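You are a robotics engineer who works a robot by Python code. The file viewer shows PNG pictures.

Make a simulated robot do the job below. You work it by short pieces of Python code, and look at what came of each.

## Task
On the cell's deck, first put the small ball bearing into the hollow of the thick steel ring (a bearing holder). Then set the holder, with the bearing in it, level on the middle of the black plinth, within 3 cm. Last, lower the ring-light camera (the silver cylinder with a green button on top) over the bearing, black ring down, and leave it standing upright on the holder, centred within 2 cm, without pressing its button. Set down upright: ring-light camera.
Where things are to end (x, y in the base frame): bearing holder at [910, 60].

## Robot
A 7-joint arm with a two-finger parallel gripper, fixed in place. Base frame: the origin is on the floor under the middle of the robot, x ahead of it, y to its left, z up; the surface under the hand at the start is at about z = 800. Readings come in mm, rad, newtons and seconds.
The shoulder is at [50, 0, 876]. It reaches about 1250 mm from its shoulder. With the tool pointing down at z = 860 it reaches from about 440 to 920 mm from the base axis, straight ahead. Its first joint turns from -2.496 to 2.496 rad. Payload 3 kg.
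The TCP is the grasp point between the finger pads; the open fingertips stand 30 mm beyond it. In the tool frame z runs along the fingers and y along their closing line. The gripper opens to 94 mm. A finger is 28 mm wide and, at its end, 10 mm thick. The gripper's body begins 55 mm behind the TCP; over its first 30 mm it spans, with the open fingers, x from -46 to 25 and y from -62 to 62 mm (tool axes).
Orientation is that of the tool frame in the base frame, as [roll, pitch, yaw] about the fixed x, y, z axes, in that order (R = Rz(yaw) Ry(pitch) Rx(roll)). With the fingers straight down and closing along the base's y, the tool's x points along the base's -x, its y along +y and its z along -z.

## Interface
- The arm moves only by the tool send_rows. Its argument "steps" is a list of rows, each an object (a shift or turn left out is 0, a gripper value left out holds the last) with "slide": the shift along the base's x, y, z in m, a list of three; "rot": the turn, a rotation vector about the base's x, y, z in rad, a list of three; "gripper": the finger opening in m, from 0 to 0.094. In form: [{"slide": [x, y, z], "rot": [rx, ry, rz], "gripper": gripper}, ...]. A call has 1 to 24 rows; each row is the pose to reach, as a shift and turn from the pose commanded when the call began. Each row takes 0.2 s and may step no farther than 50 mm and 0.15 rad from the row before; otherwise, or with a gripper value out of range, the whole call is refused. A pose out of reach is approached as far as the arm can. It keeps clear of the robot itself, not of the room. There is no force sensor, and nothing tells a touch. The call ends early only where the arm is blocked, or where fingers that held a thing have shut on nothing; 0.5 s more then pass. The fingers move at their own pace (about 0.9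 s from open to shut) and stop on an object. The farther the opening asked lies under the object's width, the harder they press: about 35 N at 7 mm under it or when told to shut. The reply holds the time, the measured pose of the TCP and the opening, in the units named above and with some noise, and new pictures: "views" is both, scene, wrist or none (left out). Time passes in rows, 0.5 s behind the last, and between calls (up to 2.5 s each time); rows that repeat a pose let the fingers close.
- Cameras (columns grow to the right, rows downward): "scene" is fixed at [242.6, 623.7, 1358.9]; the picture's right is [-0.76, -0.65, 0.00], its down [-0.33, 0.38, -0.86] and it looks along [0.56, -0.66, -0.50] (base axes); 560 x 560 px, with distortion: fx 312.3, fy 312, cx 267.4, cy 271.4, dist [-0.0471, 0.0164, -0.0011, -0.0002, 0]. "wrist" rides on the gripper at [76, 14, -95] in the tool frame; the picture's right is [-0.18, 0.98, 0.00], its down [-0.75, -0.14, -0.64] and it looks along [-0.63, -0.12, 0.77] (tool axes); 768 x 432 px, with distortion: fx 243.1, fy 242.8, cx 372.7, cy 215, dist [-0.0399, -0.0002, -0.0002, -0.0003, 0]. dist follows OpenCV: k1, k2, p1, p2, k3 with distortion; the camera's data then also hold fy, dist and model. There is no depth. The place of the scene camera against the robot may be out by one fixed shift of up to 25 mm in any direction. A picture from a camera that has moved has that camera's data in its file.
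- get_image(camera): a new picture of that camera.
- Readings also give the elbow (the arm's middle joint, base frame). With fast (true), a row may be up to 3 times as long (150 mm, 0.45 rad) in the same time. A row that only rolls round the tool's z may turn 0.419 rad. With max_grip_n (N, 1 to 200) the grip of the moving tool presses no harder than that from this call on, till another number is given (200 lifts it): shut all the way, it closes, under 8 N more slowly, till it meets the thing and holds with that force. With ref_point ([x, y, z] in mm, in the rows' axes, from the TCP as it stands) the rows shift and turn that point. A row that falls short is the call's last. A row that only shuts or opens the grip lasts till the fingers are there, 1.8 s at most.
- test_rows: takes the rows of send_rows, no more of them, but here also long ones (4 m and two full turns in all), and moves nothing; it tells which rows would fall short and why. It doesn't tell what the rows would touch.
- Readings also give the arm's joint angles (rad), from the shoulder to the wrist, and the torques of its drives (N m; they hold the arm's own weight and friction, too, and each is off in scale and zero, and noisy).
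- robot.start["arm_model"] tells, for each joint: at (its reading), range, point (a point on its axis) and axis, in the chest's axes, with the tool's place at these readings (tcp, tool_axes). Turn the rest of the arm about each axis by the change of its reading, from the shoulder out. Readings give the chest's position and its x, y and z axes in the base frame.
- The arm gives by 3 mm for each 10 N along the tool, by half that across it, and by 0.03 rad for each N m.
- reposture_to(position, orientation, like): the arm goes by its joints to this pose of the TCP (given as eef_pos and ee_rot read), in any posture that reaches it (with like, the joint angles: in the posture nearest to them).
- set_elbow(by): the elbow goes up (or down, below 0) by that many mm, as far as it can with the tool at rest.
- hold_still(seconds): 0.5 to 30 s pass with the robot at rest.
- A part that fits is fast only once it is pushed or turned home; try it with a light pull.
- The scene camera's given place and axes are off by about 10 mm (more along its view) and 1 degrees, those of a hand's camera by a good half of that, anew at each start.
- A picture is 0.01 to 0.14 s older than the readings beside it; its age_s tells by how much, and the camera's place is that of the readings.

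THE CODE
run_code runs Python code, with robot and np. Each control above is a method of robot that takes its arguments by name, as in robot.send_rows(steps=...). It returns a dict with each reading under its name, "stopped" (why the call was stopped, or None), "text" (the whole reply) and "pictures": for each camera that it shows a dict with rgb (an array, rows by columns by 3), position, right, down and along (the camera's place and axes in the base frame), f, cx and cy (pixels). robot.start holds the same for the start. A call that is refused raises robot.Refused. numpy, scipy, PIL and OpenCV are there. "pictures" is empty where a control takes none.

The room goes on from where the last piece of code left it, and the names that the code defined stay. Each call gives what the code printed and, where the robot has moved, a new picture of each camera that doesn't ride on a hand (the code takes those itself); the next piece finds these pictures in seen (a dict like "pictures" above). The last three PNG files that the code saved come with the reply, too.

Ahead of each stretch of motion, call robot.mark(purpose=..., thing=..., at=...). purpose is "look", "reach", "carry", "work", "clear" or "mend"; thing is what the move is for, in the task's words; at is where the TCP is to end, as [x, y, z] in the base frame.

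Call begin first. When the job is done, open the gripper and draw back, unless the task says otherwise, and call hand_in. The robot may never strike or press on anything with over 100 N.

Request:
begin()

```text
The code runs in /workdir/runs/start0.
time_s: 0.0
eef_pos: [623.9, -117.6, 1211.7]
ee_rot: [-3.141, -0.001, -3.14]
gripper_width: 94.0
joint angles: [0.227, 0.133, -0.016, 0.264, 0.03, 0.564, -0.211]
joint torques: [0.28, -18.76, 0.88, -8.15, 0.06, -0.06, 0.07]
elbow: [365.6, -60.6, 1489.1]
chest position: [-1.1, 0.0, 960.3]
chest axes: [[1.0, -0.0002, -0.0001], [0.0002, 1.0, 0.0], [0.0001, 0.0, 1.0]]
at 0 s; pictures: scene
```

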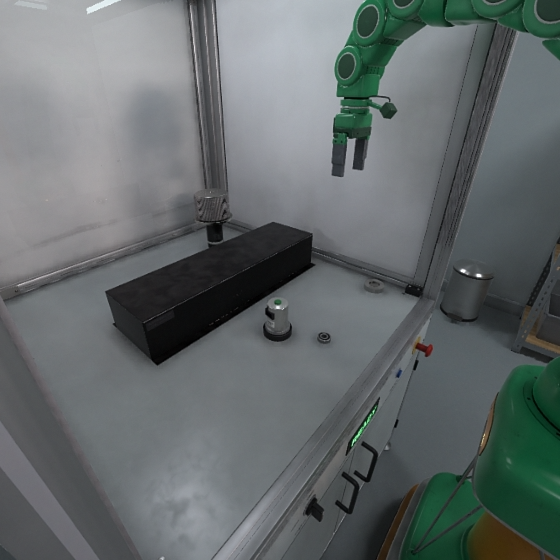

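```python
import numpy as np, cv2
from PIL import Image
print({k:v for k,v in robot.start.items() if k not in('pictures','text')})
s=robot.get_image(camera='scene'); w=robot.get_image(camera='wrist')
S0=s['pictures']['scene']; W0=w['pictures']['wrist']
for p in (S0,W0): print({k:v for k,v in p.items() if k!='rgb'})
Image.fromarray(S0['rgb']).resize((1400,1400),Image.LANCZOS).save('s.png')
Image.fromarray(W0['rgb']).resize((1536,864),Image.LANCZOS).save('w.png')
Image.fromarray(S0['rgb'][260:360,240:400]).resize((1440,900),Image.BICUBIC).save('c.png')
```

```text
{'stopped': None, 'time_s': 0.0, 'eef_pos': [623.9, -117.6, 1211.7], 'ee_rot': [-3.141, -0.001, -3.14], 'gripper_width': 94.0, 'joint angles': [0.227, 0.133, -0.016, 0.264, 0.03, 0.564, -0.211], 'joint torques': [0.28, -18.76, 0.88, -8.15, 0.06, -0.06, 0.07], 'elbow': [365.6, -60.6, 1489.1], 'chest position': [-1.1, 0.0, 960.3], 'chest axes': [[1.0, -0.0002, -0.0001], [0.0002, 1.0, 0.0], [0.0001, 0.0, 1.0]], 'arm_model': {'at': [0.22759, 0.1323, -0.01606, 0.26354, 0.02985, 0.56339, -0.21136], 'range': [[-2.46091, 2.46091], [-0.41888, 0.64577], [-0.62832, 0.62832], [-0.29671, 0.64577], [-2.86234, 2.86234], [-0.68068, 0.68068], [-3.00197, 3.00197]], 'point': [[49.9, 0.0, -84.8], [81.3, -7.3, 160.3], [143.2, -20.3, 311.2], [362.5, -61.5, 531.0], [442.0, -78.6, 540.8], [624.0, -117.7, 444.8], [624.0, -117.7, 384.8]], 'axis': [[0.0001, 0.0, -1.0], [0.6769, 2.9226, 0.0001], [1.7969, -0.4162, -0.7734], [0.8536, 3.9061, -0.1187], [0.9707, -0.2085, 0.1193], [0.63, 2.9331, -0.0002], [0.0001, -0.0001, -1.0]], 'slides': [False, False, False, False, False, False, False], 'tcp': [624.0, -117.7, 249.8], 'tool_axes': [[-1.0, 0.0003, -0.0001], [0.0003, 1.0, -0.0001], [0.0001, -0.0001, -1.0]]}}
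{'position': array([ 242.6,  623.7, 1358.9]), 'right': array([-0.7587, -0.6514,  0.    ]), 'down': array([-0.3268,  0.3807, -0.865 ]), 'along': array([ 0.5635, -0.6563, -0.5018]), 'f': 312.3, 'cx': 267.4, 'cy': 271.4, 'fy': 312.0, 'dist': array([-0.0471,  0.0164, -0.0011, -0.0002,  0.    ]), 'model': 'radial', 'age_s': 0.096}
{'position': array([ 549.9, -102.5, 1306.2]), 'right': array([ 1.851e-01,  9.827e-01, -9.000e-04]), 'down': array([ 0.7541, -0.1414,  0.6413]), 'along': array([ 0.6301, -0.1194, -0.7673]), 'f': 243.1, 'cx': 372.7, 'cy': 215.0, 'fy': 242.8, 'dist': array([-0.0399, -0.0002, -0.0002, -0.0003,  0.    ]), 'model': 'radial', 'age_s': 0.048}
at 0 s; pictures: s.png, w.png, c.png
```

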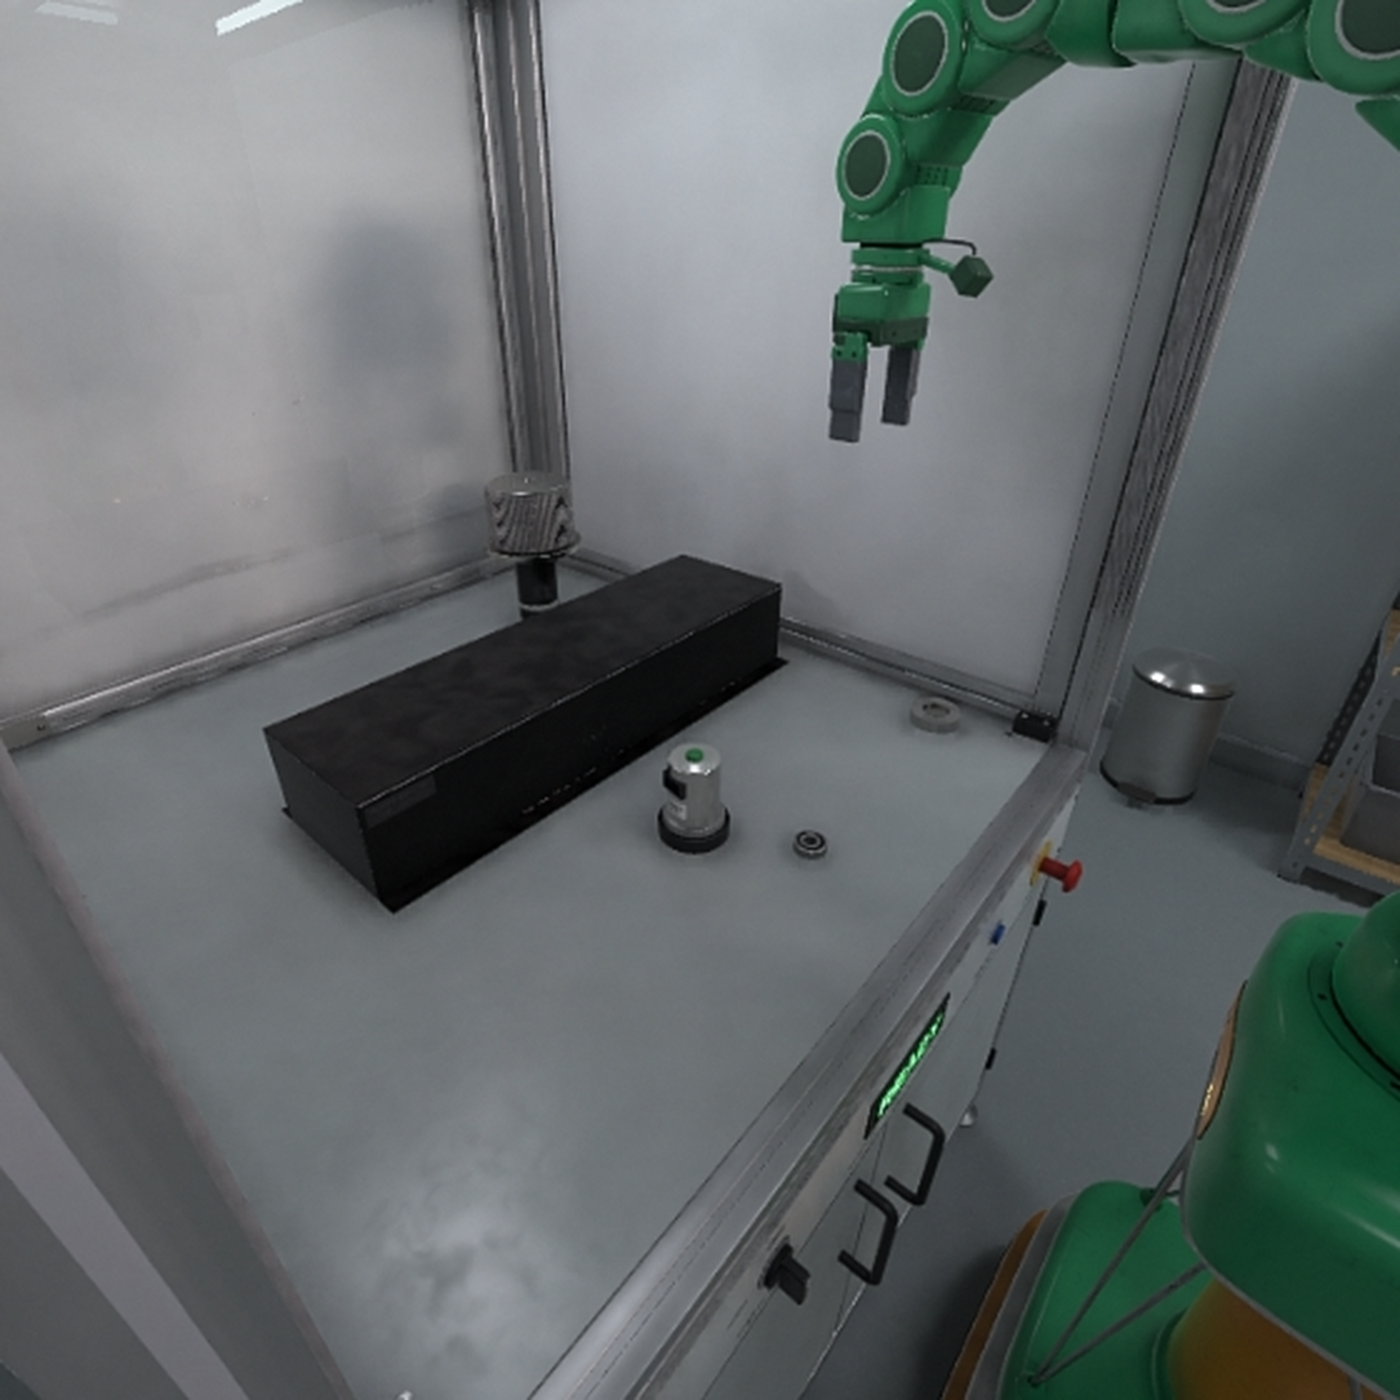

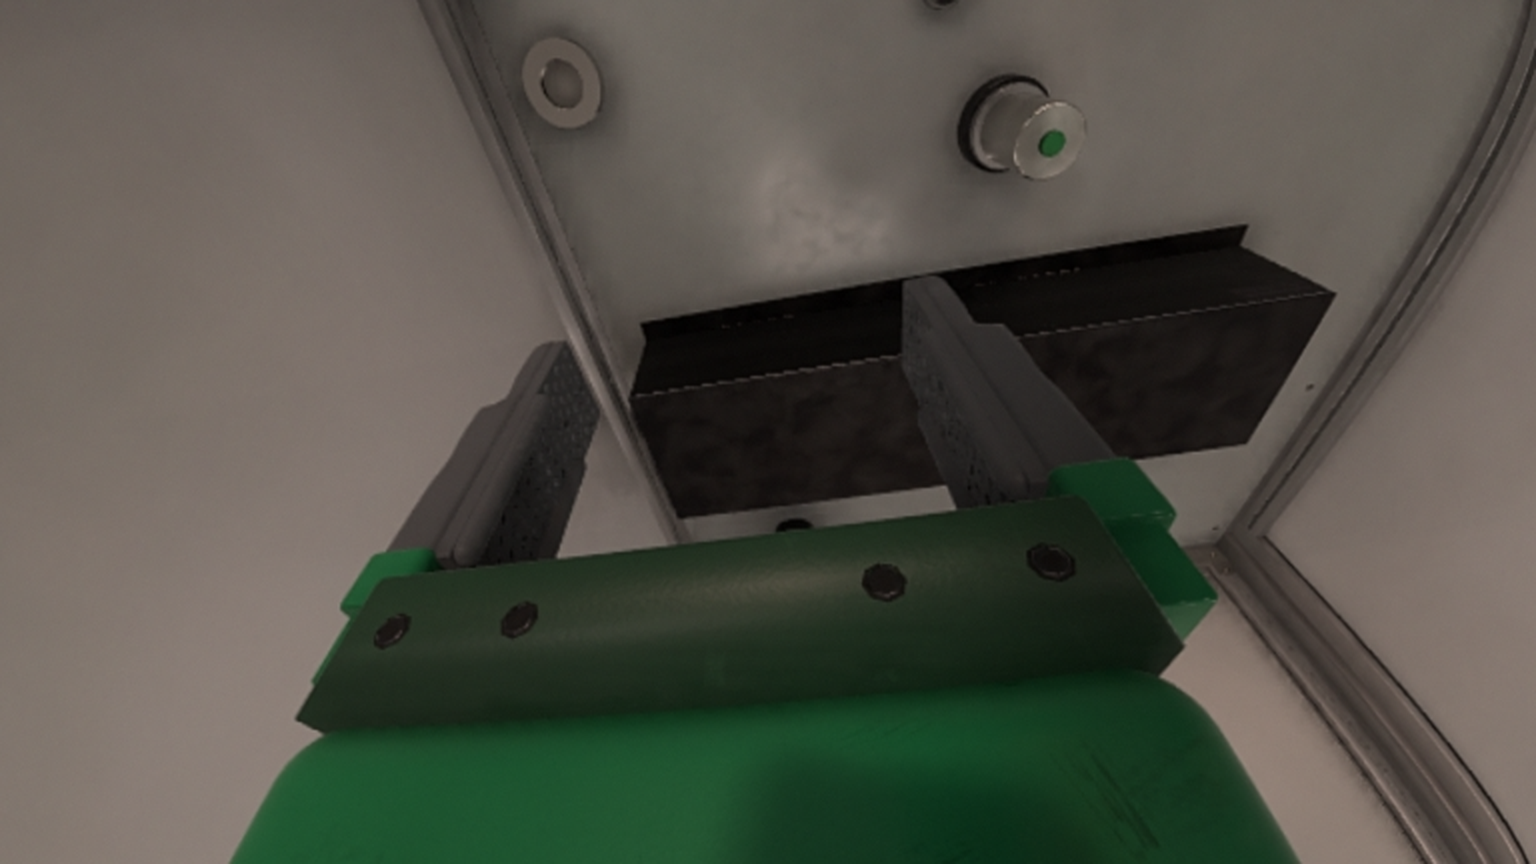

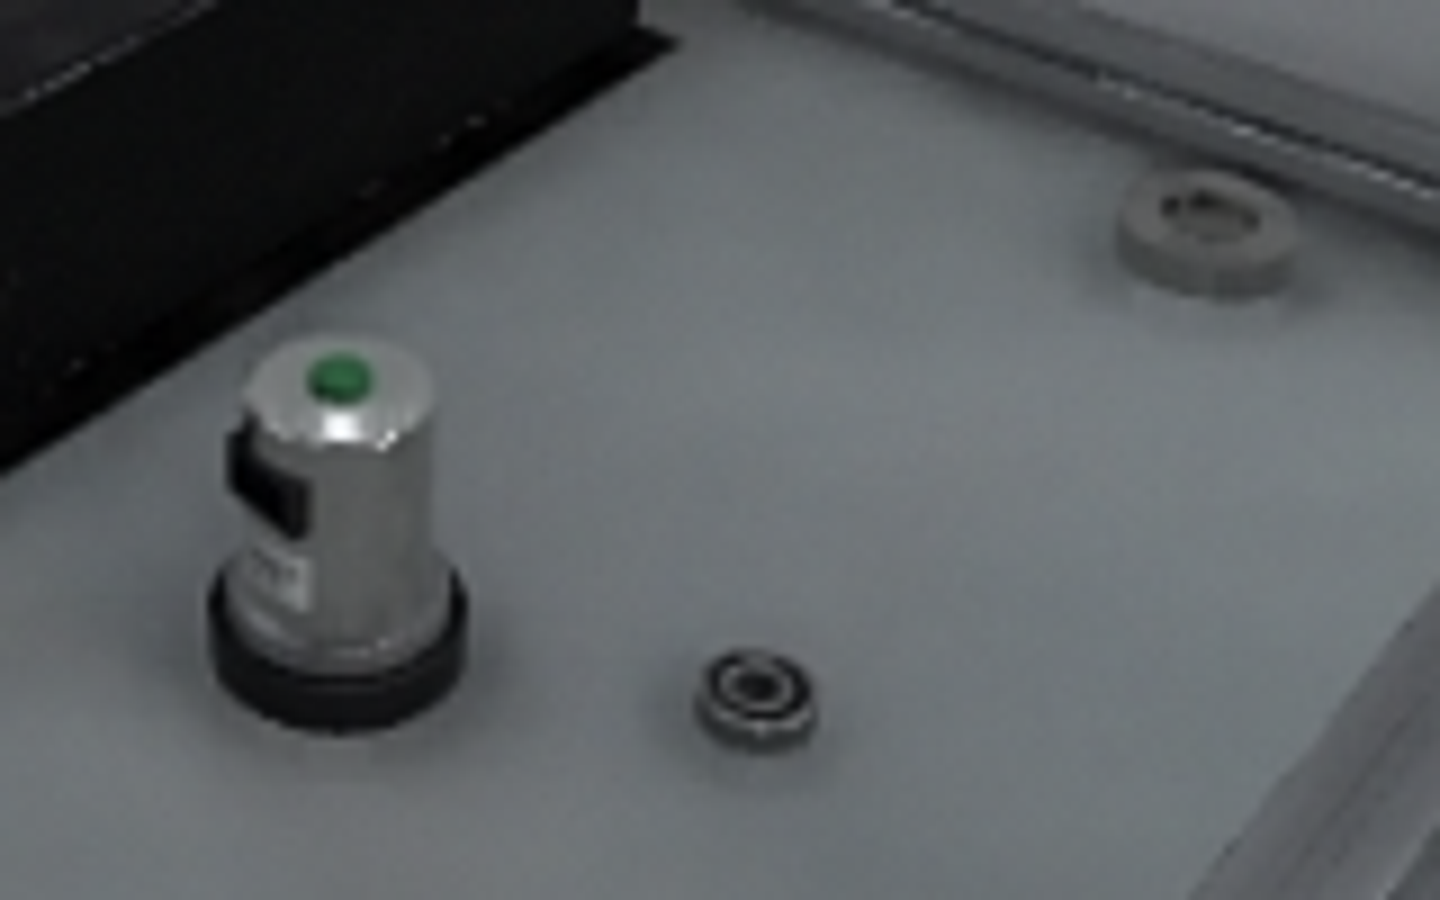

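```python
from scipy.spatial.transform import Rotation as Rot
from scipy.optimize import least_squares
def Kof(p): return np.array([[p['f'],0,p['cx']],[0,p['fy'],p['cy']],[0,0,1.]])
def Rof(p):
    M=np.stack([p['right'],p['down'],p['along']],1); u,_,v=np.linalg.svd(M); return u@v
def ray(p,uv):
    n=cv2.undistortPointsIter(np.array(uv,float).reshape(-1,1,2),Kof(p),np.array(p['dist'],float),None,None,(3,100,1e-9)).reshape(-1,2)
    d=np.c_[n,np.ones(len(n))]@Rof(p).T
    return d/np.linalg.norm(d,axis=1,keepdims=True)
def onz(p,uv,z):
    d=ray(p,uv); o=np.array(p['position']); return o+d*((z-o[2])/d[:,2:3])
def proj(p,X):
    c=(np.array(X,float).reshape(-1,3)-p['position'])@Rof(p)
    return cv2.projectPoints(c,np.zeros(3),np.zeros(3),Kof(p),np.array(p['dist'],float))[0].reshape(-1,2)
def tri(obs):
    A=np.zeros((3,3));b=np.zeros(3)
    for p,uv in obs:
        d=ray(p,uv)[0];M=np.eye(3)-np.outer(d,d);A+=M;b+=M@p['position']
    X=np.linalg.solve(A,b)
    return X.round(1),[ (proj(p,X)[0]-uv).round(1) for p,uv in obs]
def avg(cam,n=8):
    ps=[robot.get_image(camera=cam)['pictures'][cam] for _ in range(n)]
    p=dict(ps[-1]); p['rgb']=np.mean([q['rgb'].astype(float) for q in ps],0)
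    for k in('position','right','down','along'): p[k]=np.mean([q[k] for q in ps],0)
    return p
def crop(p,x0,y0,x1,y1,sc,fn,gain=1.,gam=1.,pts=None,grid=10):
    im=np.clip(((p['rgb'][y0:y1,x0:x1]/255.)**gam)*255*gain,0,255).astype(np.float32)
    im=np.clip(cv2.resize(im,None,fx=sc,fy=sc,interpolation=cv2.INTER_CUBIC),0,255).astype(np.uint8).copy()
    if grid:
        for x in range((x0//grid+1)*grid,x1,grid):
            X=int((x-x0+.5)*sc); cv2.line(im,(X,0),(X,8),(255,255,0),1); cv2.putText(im,str(x),(X-12,22),0,.4,(255,255,0),1)
        for y in range((y0//grid+1)*grid,y1,grid):
            Y=int((y-y0+.5)*sc); cv2.line(im,(0,Y),(8,Y),(255,255,0),1); cv2.putText(im,str(y),(10,Y+4),0,.4,(255,255,0),1)
    if pts is not None:
        for u,v in pts: cv2.circle(im,(int(round((u-x0+.5)*sc-.5)),int(round((v-y0+.5)*sc-.5))),1,(255,0,0),-1)
    if fn: Image.fromarray(im).save(fn)
    return im
S0=avg('scene',12);W0=avg('wrist',12)
print(robot.get_image(camera='scene')['text'])
crop(W0,240,0,560,110,5,'a.png',1.5)
crop(S0,255,285,345,350,14,'b.png',1.4)
crop(S0,350,265,430,305,16,'c.png',1.4)
```

```text
taken
at 0 s; pictures: a.png, b.png, c.png
```

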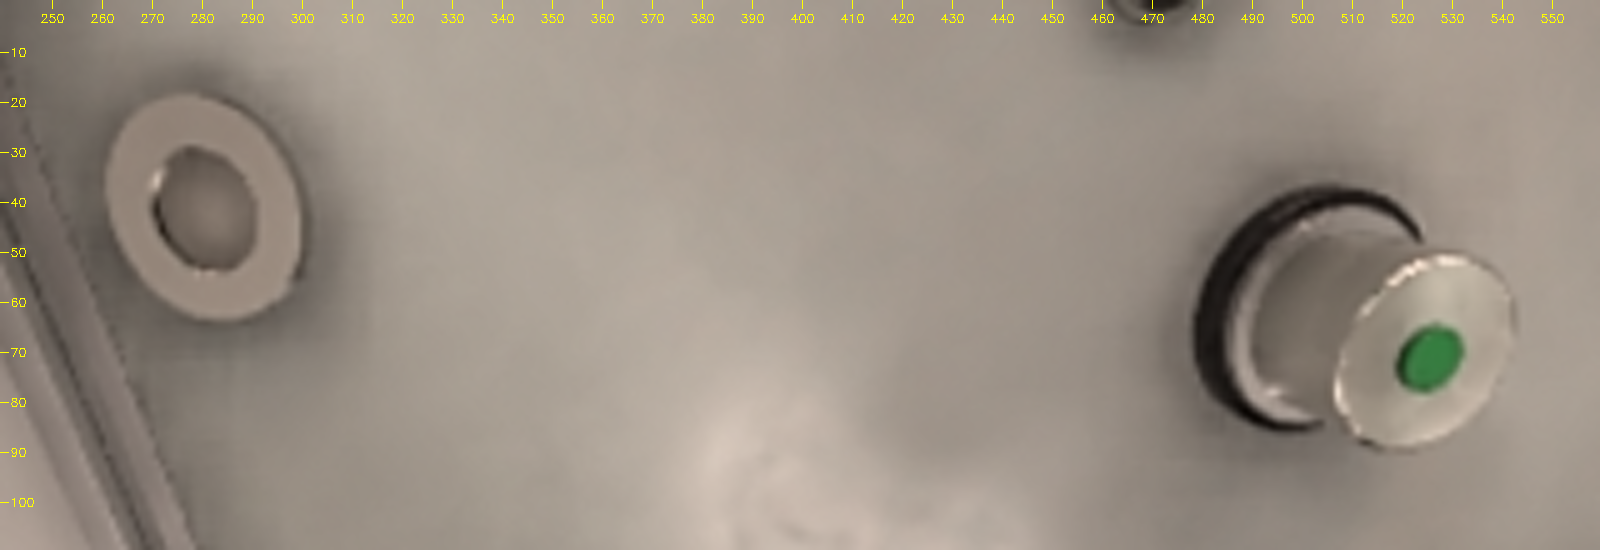

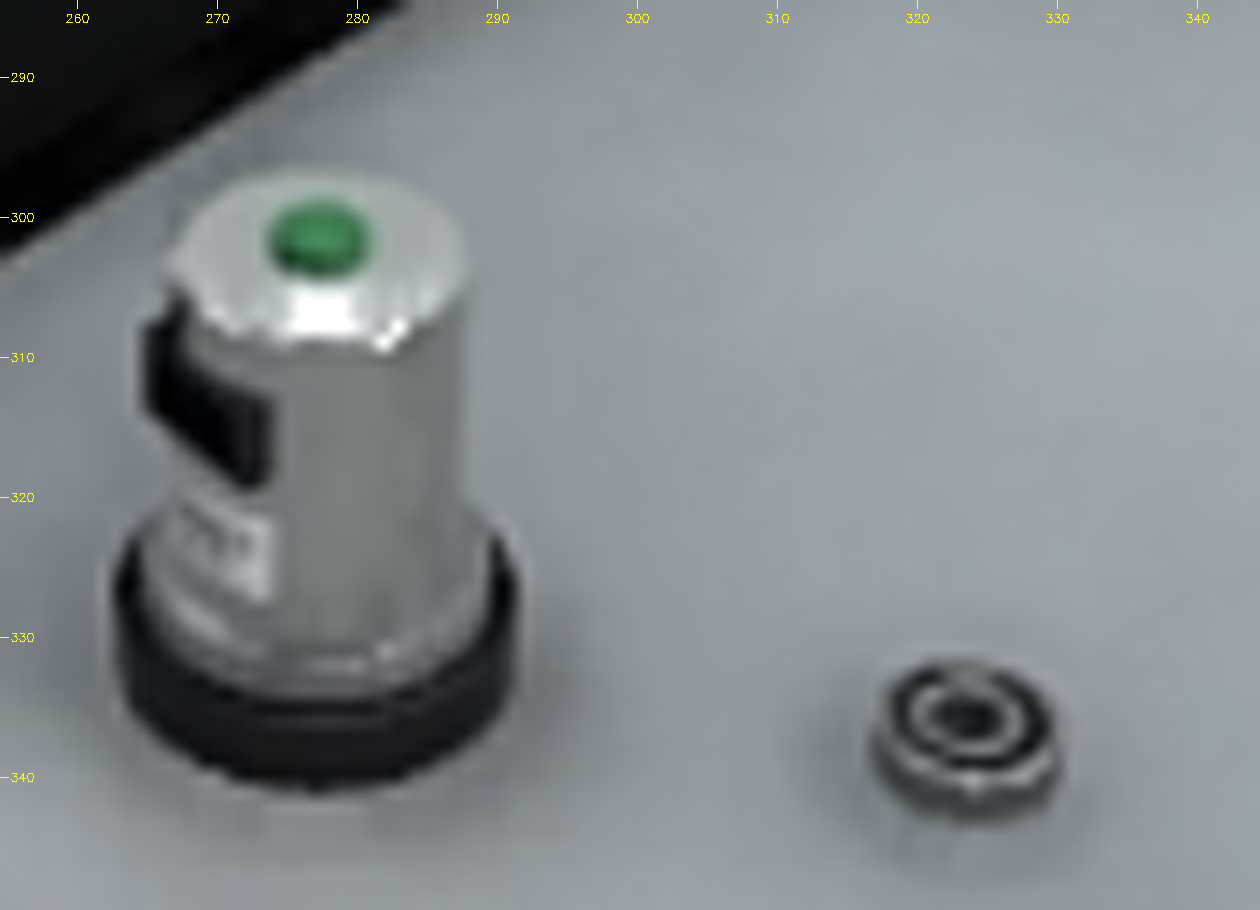

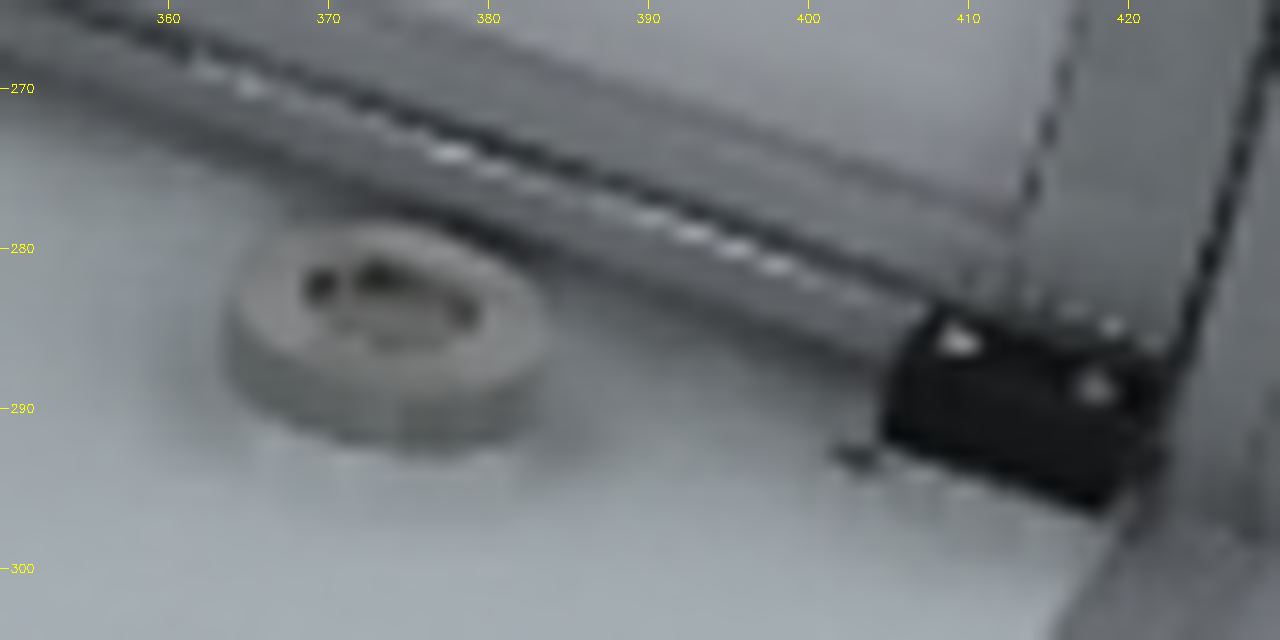

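```python
pairs={'button':((277.4,301.1),(526.2,71.5)),'holder':((373.9,283.6),(280,41.2)),
'pl_nearR_top':((311.8,233.4),(315,199)),'pl_nearL_top':((143.2,322),(667.3,146.2)),
'pl_farL_top':((105,291.5),(624,221)),'pl_farR_top':((273,221.6),(338.5,258.5)),
'fl_nearL':((157.5,365),(624,112)),'fl_nearR':((315.3,264.3),(319.7,161.5))}
for k,(a,b) in pairs.items(): print(k,tri([(S0,a),(W0,b)]))
for z in (800,810,820): 
    print(z,'bearing',onz(S0,[(323.7,336)],z), 'holder',onz(S0,[(373.9,283.6)],z),onz(W0,[(280,41.2)],z))
print('fingers',proj(S0,[[623.9,-117.6+52,1181.7],[623.9,-117.6-52,1181.7]]))
print('fingersW',proj(W0,[[623.9+dx,-117.6+dy,1181.7] for dy in(47,-47) for dx in(-14,14)]))
print('rail',onz(W0,[(246,20),(265,75),(277,108)],800))
crop(S0,310,90,410,190,10,'a.png',1.4,pts=proj(S0,[[623.9+dx,-117.6+dy,1181.7] for dy in(47,-47,57,-57) for dx in(-14,14)]))
crop(W0,170,100,620,300,3,'b.png',1.6,pts=proj(W0,[[623.9+dx,-117.6+dy,1181.7] for dy in(47,-47,57,-57) for dx in(-14,14)]),grid=20)
crop(S0,90,200,330,380,6,'c.png',1.4,.6,grid=20)
```

```text
button (array([650.7, 112.7, 893.3]), [array([-0.9, -0.5]), array([-0.7, -1.7])])
holder (array([ 546.6, -266.4,  805.5]), [array([-1.5, -0.1]), array([-2.2, -2.7])])
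pl_nearR_top (array([ 803.5, -269.1,  915.4]), [array([-1.1, -0.7]), array([-1.2, -2.1])])
pl_nearL_top (array([811.6, 391.9, 910.9]), [array([-0.4, -0.4]), array([-0.4, -0.6])])
pl_farL_top (array([996.1, 392.7, 912. ]), [array([-0., -0.]), array([-0., -0.])])
pl_farR_top (array([ 987. , -272.3,  914.6]), [array([-0.8, -0.9]), array([-0.7, -1.8])])
fl_nearL (array([789.2, 394.1, 791.6]), [array([-0.4, -0.3]), array([-0.3, -0.5])])
fl_nearR (array([ 782.7, -275. ,  793. ]), [array([-1.4, -0.6]), array([-1.4, -2.2])])
800 bearing [[536.26696862  53.83546357 800.        ]] holder [[ 545.43834019 -278.09813392  800.        ]] [[ 551.0136797  -266.10526739  800.        ]]
810 bearing [[531.01259452  64.03164421 810.        ]] holder [[ 540.01986926 -261.96290161  810.        ]] [[ 550.99167891 -262.87323919  810.        ]]
820 bearing [[525.75822042  74.22782486 820.        ]] holder [[ 534.60139833 -245.82766929  820.        ]] [[ 550.96967813 -259.64121099  820.        ]]
fingers [[332.98329545 175.44370352]
 [352.90473541 168.66487172]]
fingersW [[451.94022797 142.27015284]
 [451.1800235  185.45788028]
 [287.18207791 170.73315805]
 [304.41033202 207.81786458]]
rail [[ 510.88447643 -309.98037255  800.        ]
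 [ 594.99683152 -315.14049019  800.        ]
 [ 655.25053414 -317.9657616   800.        ]]
at 0 s; pictures: a.png, b.png, c.png
```

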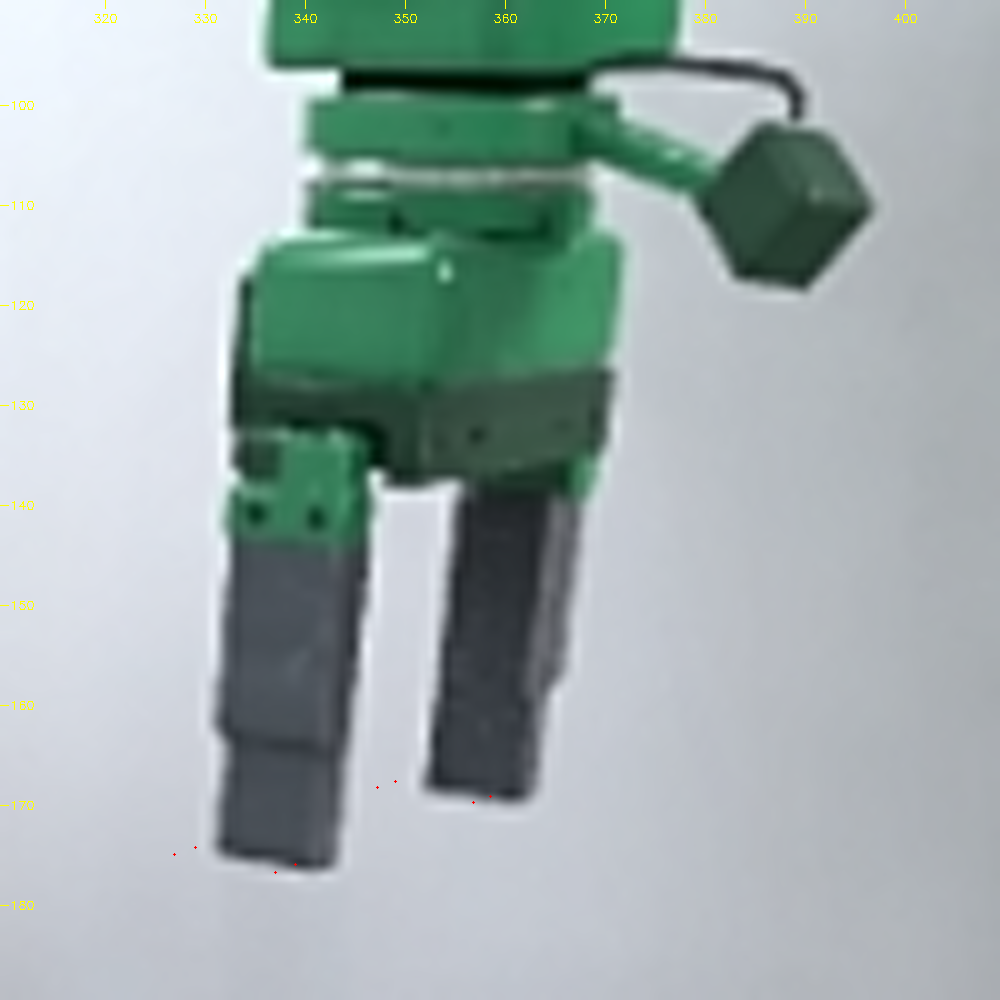

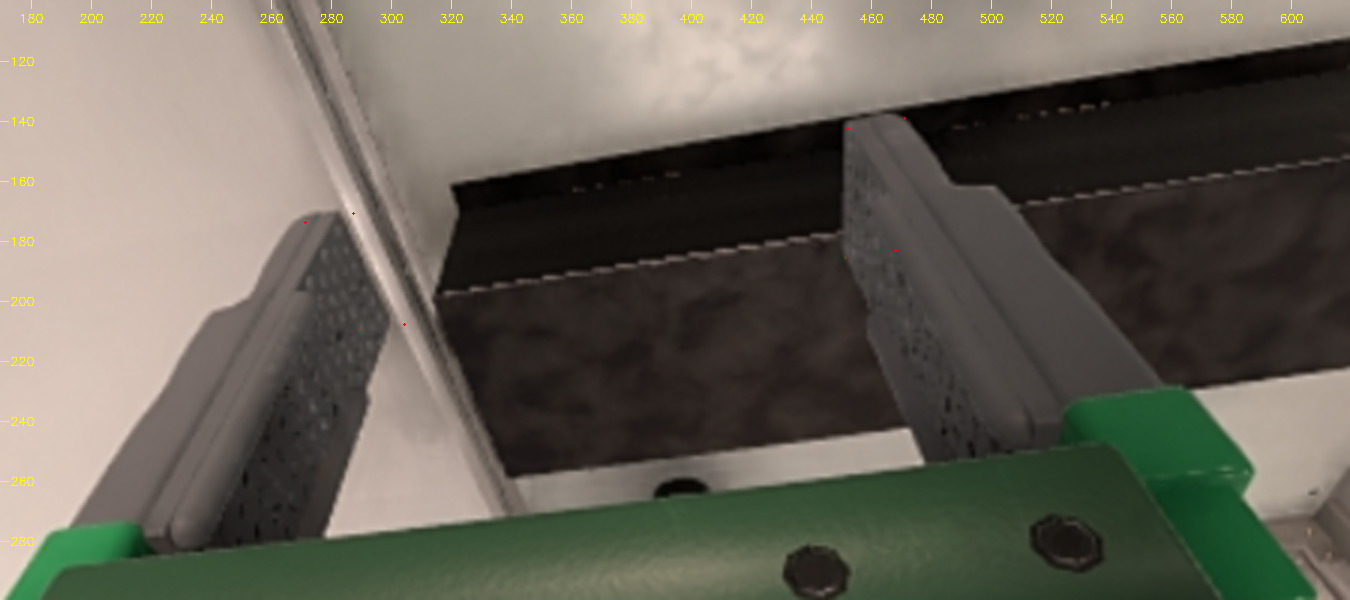

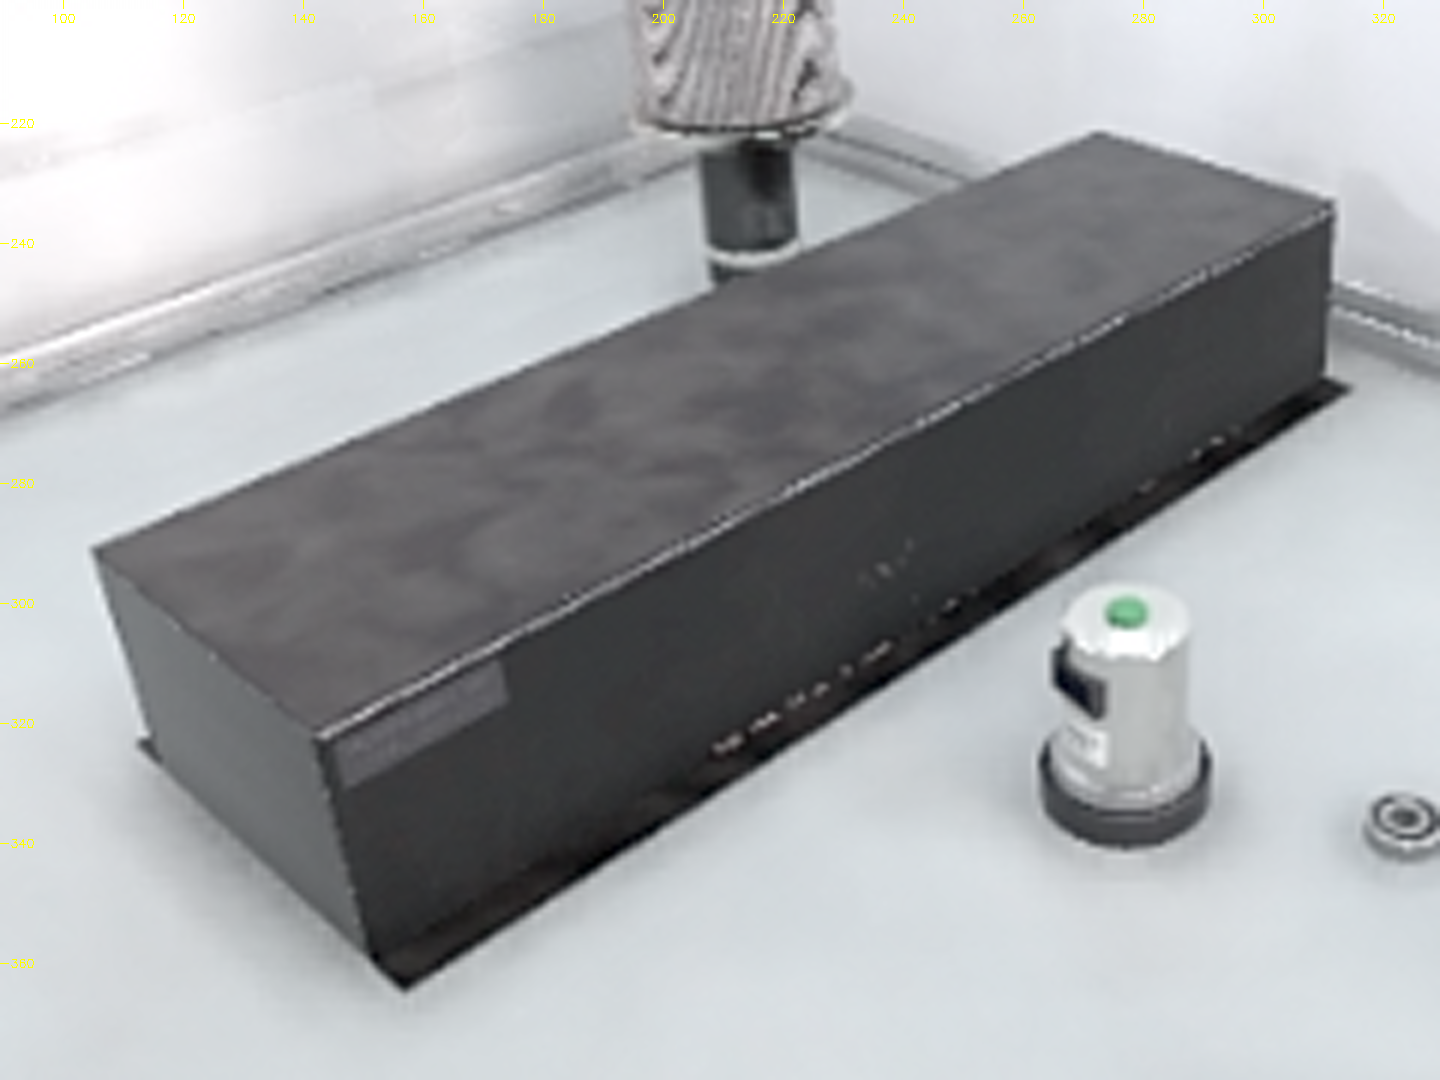

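```python
def adj(p,d):
    q=dict(p); R=Rot.from_rotvec(d[3:6]).as_matrix()@Rof(p)
    q['position']=np.array(p['position'])+d[:3]; q['right'],q['down'],q['along']=R.T
    return q
keys=list(pairs)
X0=np.array([tri([(S0,pairs[k][0]),(W0,pairs[k][1])])[0] for k in keys])
tip=lambda dx,dy:[623.9+dx,-117.6+dy,1181.7]
def res(v):
    S=adj(S0,v[:6]);W=adj(W0,v[6:12]);X=v[12:].reshape(-1,3);r=[]
    for k,x in zip(keys,X): r+=list((proj(S,x)[0]-pairs[k][0])/.5)+list((proj(W,x)[0]-pairs[k][1])/.6)
    r+=list(v[:3]/15)+list(v[3:6]/.012)+list(v[6:9]/4)+list(v[9:12]/.007)
    r+=list((proj(S,[tip(14,57),tip(-14,57),tip(14,-47),tip(-14,-47)])-[(331,175),(341.5,176.7),(351.8,168.5),(361.5,169.8)]).ravel()/.7)
    r+=list((proj(W,[tip(-14,47),tip(-14,-47),tip(14,47),tip(14,-47)])-[(451,139.5),(283,169.5),(451,185),(300.5,206)]).ravel()/1.5)
    T=X[2:6]; r+=list((T[:,2]-T[:,2].mean())/.5)+[(X[6,2]-X[7,2])/.5]
    r+=[(T[0,0]-T[1,0]),(T[2,0]-T[3,0]),(T[1,1]-T[2,1]),(T[0,1]-T[3,1])]
    return np.array(r)
o=least_squares(res,np.r_[np.zeros(12),X0.ravel()],x_scale='jac')
print(o.cost,o.x[:12].round(4)); print(dict(zip(keys,o.x[12:].reshape(-1,3).round(1).tolist())))
Sa=adj(S0,o.x[:6]);Wa=adj(W0,o.x[6:12])
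print('bearing',onz(Sa,[(323.7,336),(317,336.5),(330.5,336.5)],810))
print('rail',onz(Wa,[(246,20),(265,75),(277,108)],800), onz(Sa,[(350,268.5),(404,289)],800))
print('front rail',onz(Sa,[(418,301),(212,558)],840),onz(Sa,[(418,297)],800))
CMD_P=np.array([623.9,-117.6,1211.7]); CMD_R=Rot.from_euler('xyz',[np.pi,0,np.pi])
def down(yaw): return Rot.from_euler('xyz',[np.pi,0,yaw])
def row(P,R,g=None):
    r={'slide':((np.array(P)-CMD_P)/1000).tolist(),'rot':(R*CMD_R.inv()).as_rotvec().tolist()}
    if g is not None: r['gripper']=g/1000
    return r
h=np.pi/2
t=robot.test_rows(steps=[row([545,58,920],down(h)),row([545,58,833],down(h)),row([545,58,880],down(h)),row([557,-265,880],down(h)),row([557,-265,833],down(h)),row([600,-220,1000],down(h)),row([910,60,1000],down(np.pi)),row([910,60,950],down(np.pi))])
print(t['text'])
t=robot.test_rows(steps=[row([660,112,1000],down(h)),row([660,112,880],down(h)),row([660,112,1050],down(h)),row([910,60,1060],down(h)),row([910,60,1010],down(h)),row([910,60,1110],down(h))])
print(t['text'])
```

```text
4.71144874863113 [ 8.0902e+00 -8.0332e+00 -5.3671e+00 -3.4000e-03  3.0000e-04  9.4000e-03
  2.3233e+00  3.8930e-01 -1.3568e+00  2.7000e-03  1.5000e-03  2.7000e-03]
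{'button': [653.8, 114.2, 896.0], 'holder': [553.0, -259.4, 813.4], 'pl_nearR_top': [811.2, -267.4, 913.4], 'pl_nearL_top': [811.2, 392.0, 913.3], 'pl_farL_top': [994.5, 392.8, 913.5], 'pl_farR_top': [994.3, -268.1, 913.4], 'fl_nearL': [788.5, 392.9, 796.2], 'fl_nearR': [787.7, -269.6, 796.2]}
bearing [[542.30095997  60.50799622 810.        ]
 [554.27496     73.44699328 810.        ]
 [528.05247081  50.64300478 810.        ]]
rail [[ 513.14947949 -307.55220391  800.        ]
 [ 596.95353509 -312.40640992  800.        ]
 [ 656.9558614  -315.01551048  800.        ]] [[ 670.96052094 -320.94041785  800.        ]
 [ 471.25398412 -315.33042761  800.        ]]
front rail [[ 401.33358322 -211.95466536  840.        ]
 [ 403.34427576  547.23111214  840.        ]] [[ 420.47193855 -298.66975483  800.        ]]
would fall short: row 7, 8 (row 7: joint 6 at its end (1 is at the shoulder); short by 26.0 mm and 0.087 rad; no clear posture reaches the last pose from here; it does with the tool turned by [0.192, -0.192, 0.0] rad about the base axes)
would fall short: row 4, 5, 6 (row 4: joint 6 at its end (1 is at the shoulder); short by 47.0 mm and 0.0 rad; no clear posture reaches the last pose from here; it does with the tool turned by [0.0, -0.262, 0.0] rad about the base axes)
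at 0 s; pictures: scene
```

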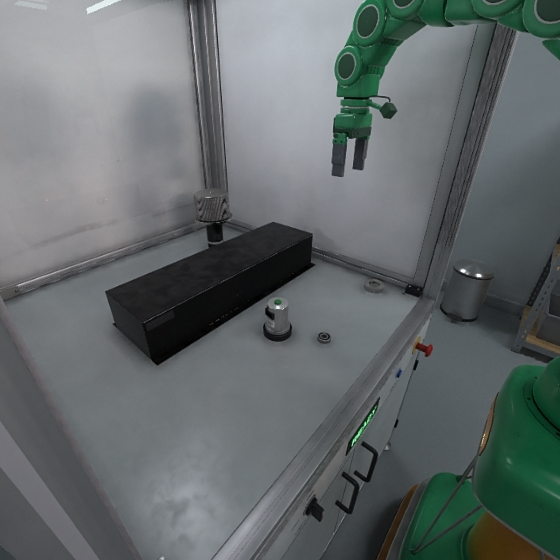

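```python
def lean(az,th):
    # fingers lean toward azimuth az (deg) by th (deg); closing line stays level; hand camera on the trailing side
    return Rot.from_euler('z',az,degrees=True)*Rot.from_euler('y',-th,degrees=True)*down(np.pi)
for th in (12,16,20,25):
    t=robot.test_rows(steps=[row([750,60,1060],lean(0,th)),row([905,60,1060],lean(0,th)),row([905,60,1035],lean(0,th)),row([905,60,1005],lean(0,th)),row([905,60,975],lean(0,th)),row([905,60,945],lean(0,th))])
    print('plinth',th,t['text'])
for az in (-90,-70,-50):
  for th in (12,16,20,25):
    t=robot.test_rows(steps=[row([553,-230,930],lean(az,th)),row([553,-253,833],lean(az,th))])
    print('holder',az,th,t['text'])
    t=robot.test_rows(steps=[row([654,140,970],lean(az,th)),row([654,116,870],lean(az,th)),row([654,116,1040],lean(az,th))])
    print('cam',az,th,t['text'])
print(t)
```

```text
plinth 12 every row is in reach
plinth 16 every row is in reach
plinth 20 every row is in reach
plinth 25 every row is in reach
holder -90 12 every row is in reach
cam -90 12 every row is in reach
holder -90 16 every row is in reach
cam -90 16 every row is in reach
holder -90 20 every row is in reach
cam -90 20 every row is in reach
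holder -90 25 every row is in reach
cam -90 25 every row is in reach
holder -70 12 every row is in reach
cam -70 12 every row is in reach
holder -70 16 every row is in reach
cam -70 16 every row is in reach
holder -70 20 every row is in reach
cam -70 20 every row is in reach
holder -70 25 every row is in reach
cam -70 25 every row is in reach
holder -50 12 every row is in reach
cam -50 12 every row is in reach
holder -50 16 every row is in reach
cam -50 16 every row is in reach
holder -50 20 every row is in reach
cam -50 20 every row is in reach
holder -50 25 every row is in reach
cam -50 25 every row is in reach
{'stopped': None, 'text': 'every row is in reach', 'every row is in reach': '', 'pictures': {}}
at 0 s; pictures: scene
```

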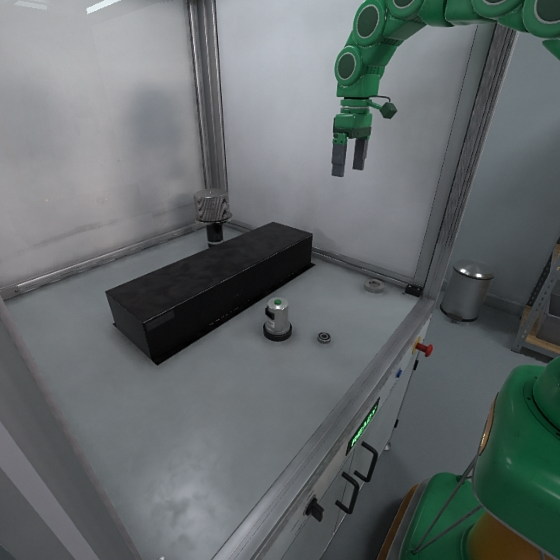

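```python
from scipy.spatial.transform import Slerp
from scipy.ndimage import gaussian_filter1d
CMD_G=94.
def plan(wps,v=42.,w=.13,g=None,gspan=(0,1),blend=25.,nmin=2):
    Ps=np.array([CMD_P]+[np.array(p,float) for p,_ in wps]); Rs=Rot.concatenate([CMD_R]+[r for _,r in wps])
    L=[max(np.linalg.norm(Ps[i+1]-Ps[i])/v,(Rs[i+1]*Rs[i].inv()).magnitude()/w,1e-3) for i in range(len(wps))]
    s=np.r_[0,np.cumsum(L)]; N=600; ss=np.linspace(0,s[-1],N)
    P=np.stack([np.interp(ss,s,Ps[:,k]) for k in range(3)],1)
    if len(wps)>1 and blend>0:
        sg=min(blend/v/s[-1]*N,N/5); ext=np.r_[2*P[0]-P[:0:-1],P,2*P[-1]-P[-2::-1]]
        P=gaussian_filter1d(ext,sg,axis=0)[N-1:2*N-1]
    sl=Slerp(s,Rs); n=max(nmin,int(np.ceil(s[-1]+2.0)))
    k=np.arange(n); vel=np.minimum(1,np.minimum((k+1)/3,(n-k)/3)); u=np.cumsum(vel)/vel.sum()
    out=[]
    for x in u:
        x=min(x,1); p=np.array([np.interp(x*s[-1],ss,P[:,j]) for j in range(3)])
        out.append((p,sl(min(x*s[-1],s[-1])),None if g is None or x<gspan[0] else g))
    return out
LOG=[]
def run(pl,**kw):
    global CMD_P,CMD_R,CMD_G
    r=robot.send_rows(steps=[row(*x) for x in pl],**kw)
    CMD_P,CMD_R=np.array(pl[-1][0],float),pl[-1][1]
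    if pl[-1][2] is not None: CMD_G=pl[-1][2]
    LOG.append(r)
    print('t',r['time_s'],'stopped',r['stopped'],'pos',r['eef_pos'],'cmd',CMD_P.round(1),'roterr',(Rot.from_euler('xyz',r['ee_rot'])*CMD_R.inv()).as_rotvec().round(4),'g',r['gripper_width'],'\n q',r['joint angles'],'tau',r['joint torques'])
    return r
def test(pl): print(len(pl),robot.test_rows(steps=[row(*x) for x in pl])['text'])
pl=plan([([542,60,925],lean(-90,0))],g=60,gspan=(.4,1))
test(pl)
robot.mark(purpose='reach',thing='small ball bearing',at=[542,60,834])
r=run(pl)
W1=avg('wrist');S1=avg('scene')
print({k:v for k,v in W1.items() if k!='rgb'})
crop(W1,0,0,768,432,2,'a.png',1.5,grid=50)
```

```text
15 every row is in reach
t 3.5 stopped None pos [541.1, 60.0, 922.7] cmd [542.  60. 925.] roterr [-0.001  -0.0066 -0.0048] g 60.1 
 q [0.012, 0.117, -0.265, 0.511, 0.705, 0.274, 1.241] tau [0.34, -16.97, 2.37, -4.44, 0.08, 0.13, 0.06]
{'position': array([ 556.8,  136.6, 1018.3]), 'right': array([ 0.9815, -0.1914,  0.0051]), 'down': array([-0.15  , -0.7517,  0.6422]), 'along': array([-0.1191, -0.6312, -0.7665]), 'f': 243.1, 'cx': 372.7, 'cy': 215.0, 'fy': 242.8, 'dist': array([-0.0399, -0.0002, -0.0002, -0.0003,  0.    ]), 'model': 'radial', 'age_s': 0.017}
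at 4 s; pictures: scene, a.png
```

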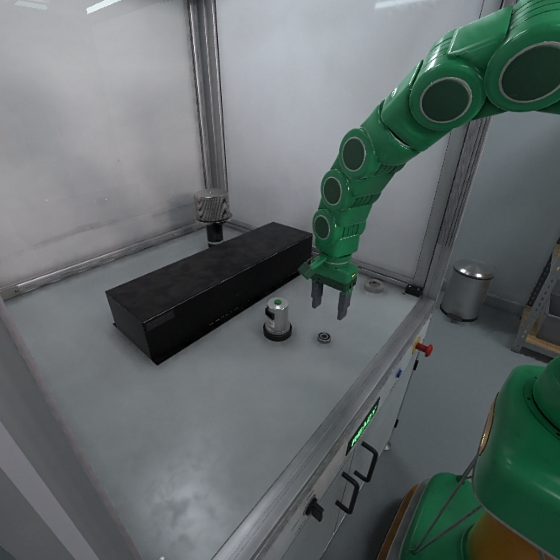

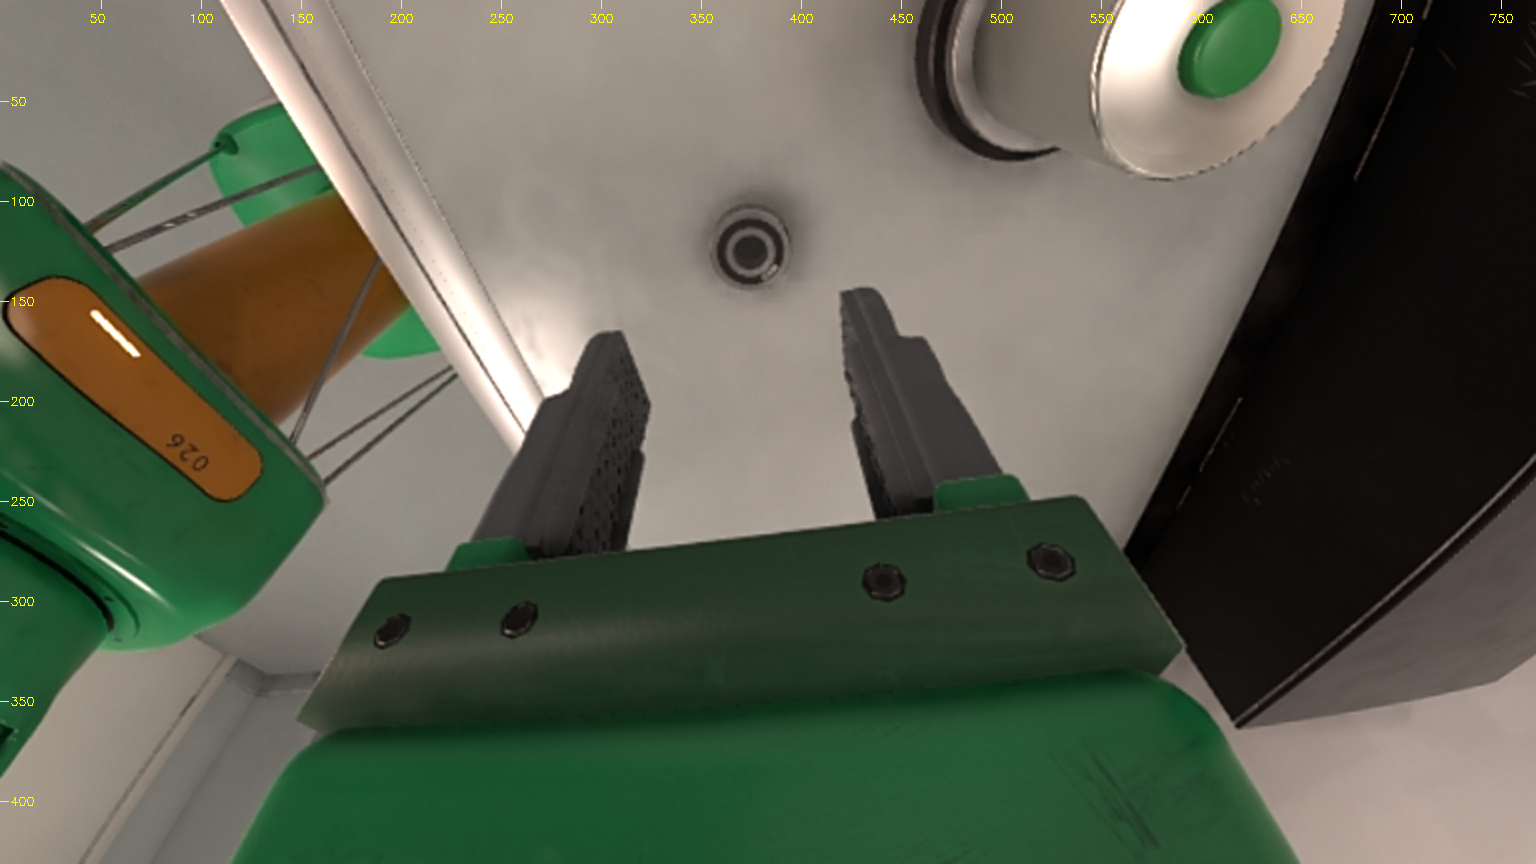

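```python
R1=r
a=crop(W1,345,95,405,155,12,None,1.7); b=crop(W1,585,0,645,60,12,None,1.3)
Image.fromarray(np.hstack([a,b])).save('a.png')
a=crop(W1,280,130,460,220,8,'b.png',1.6)
a=crop(S1,300,270,360,330,12,None,1.6); b=crop(W1,590,330,650,390,12,None,1.5,.6)
Image.fromarray(np.hstack([a,b])).save('c.png')
print(onz(W1,[(374.3,125)],810))
ps=[robot.get_image(camera='wrist')['pictures']['wrist'] for _ in range(4)]
for p in ps: print(p['position'],p['along'])
print(robot.get_image(camera='wrist').keys())
```

```text
[[545.06386591  63.64296252 810.        ]]
[ 556.8  136.6 1018.3] [-0.1191 -0.6312 -0.7665]
[ 556.8  136.6 1018.3] [-0.1191 -0.6312 -0.7665]
[ 556.8  136.6 1018.3] [-0.1191 -0.6312 -0.7665]
[ 556.8  136.6 1018.3] [-0.1191 -0.6312 -0.7665]
dict_keys(['stopped', 'text', 'taken', 'pictures'])
at 4 s; pictures: a.png, b.png, c.png
```

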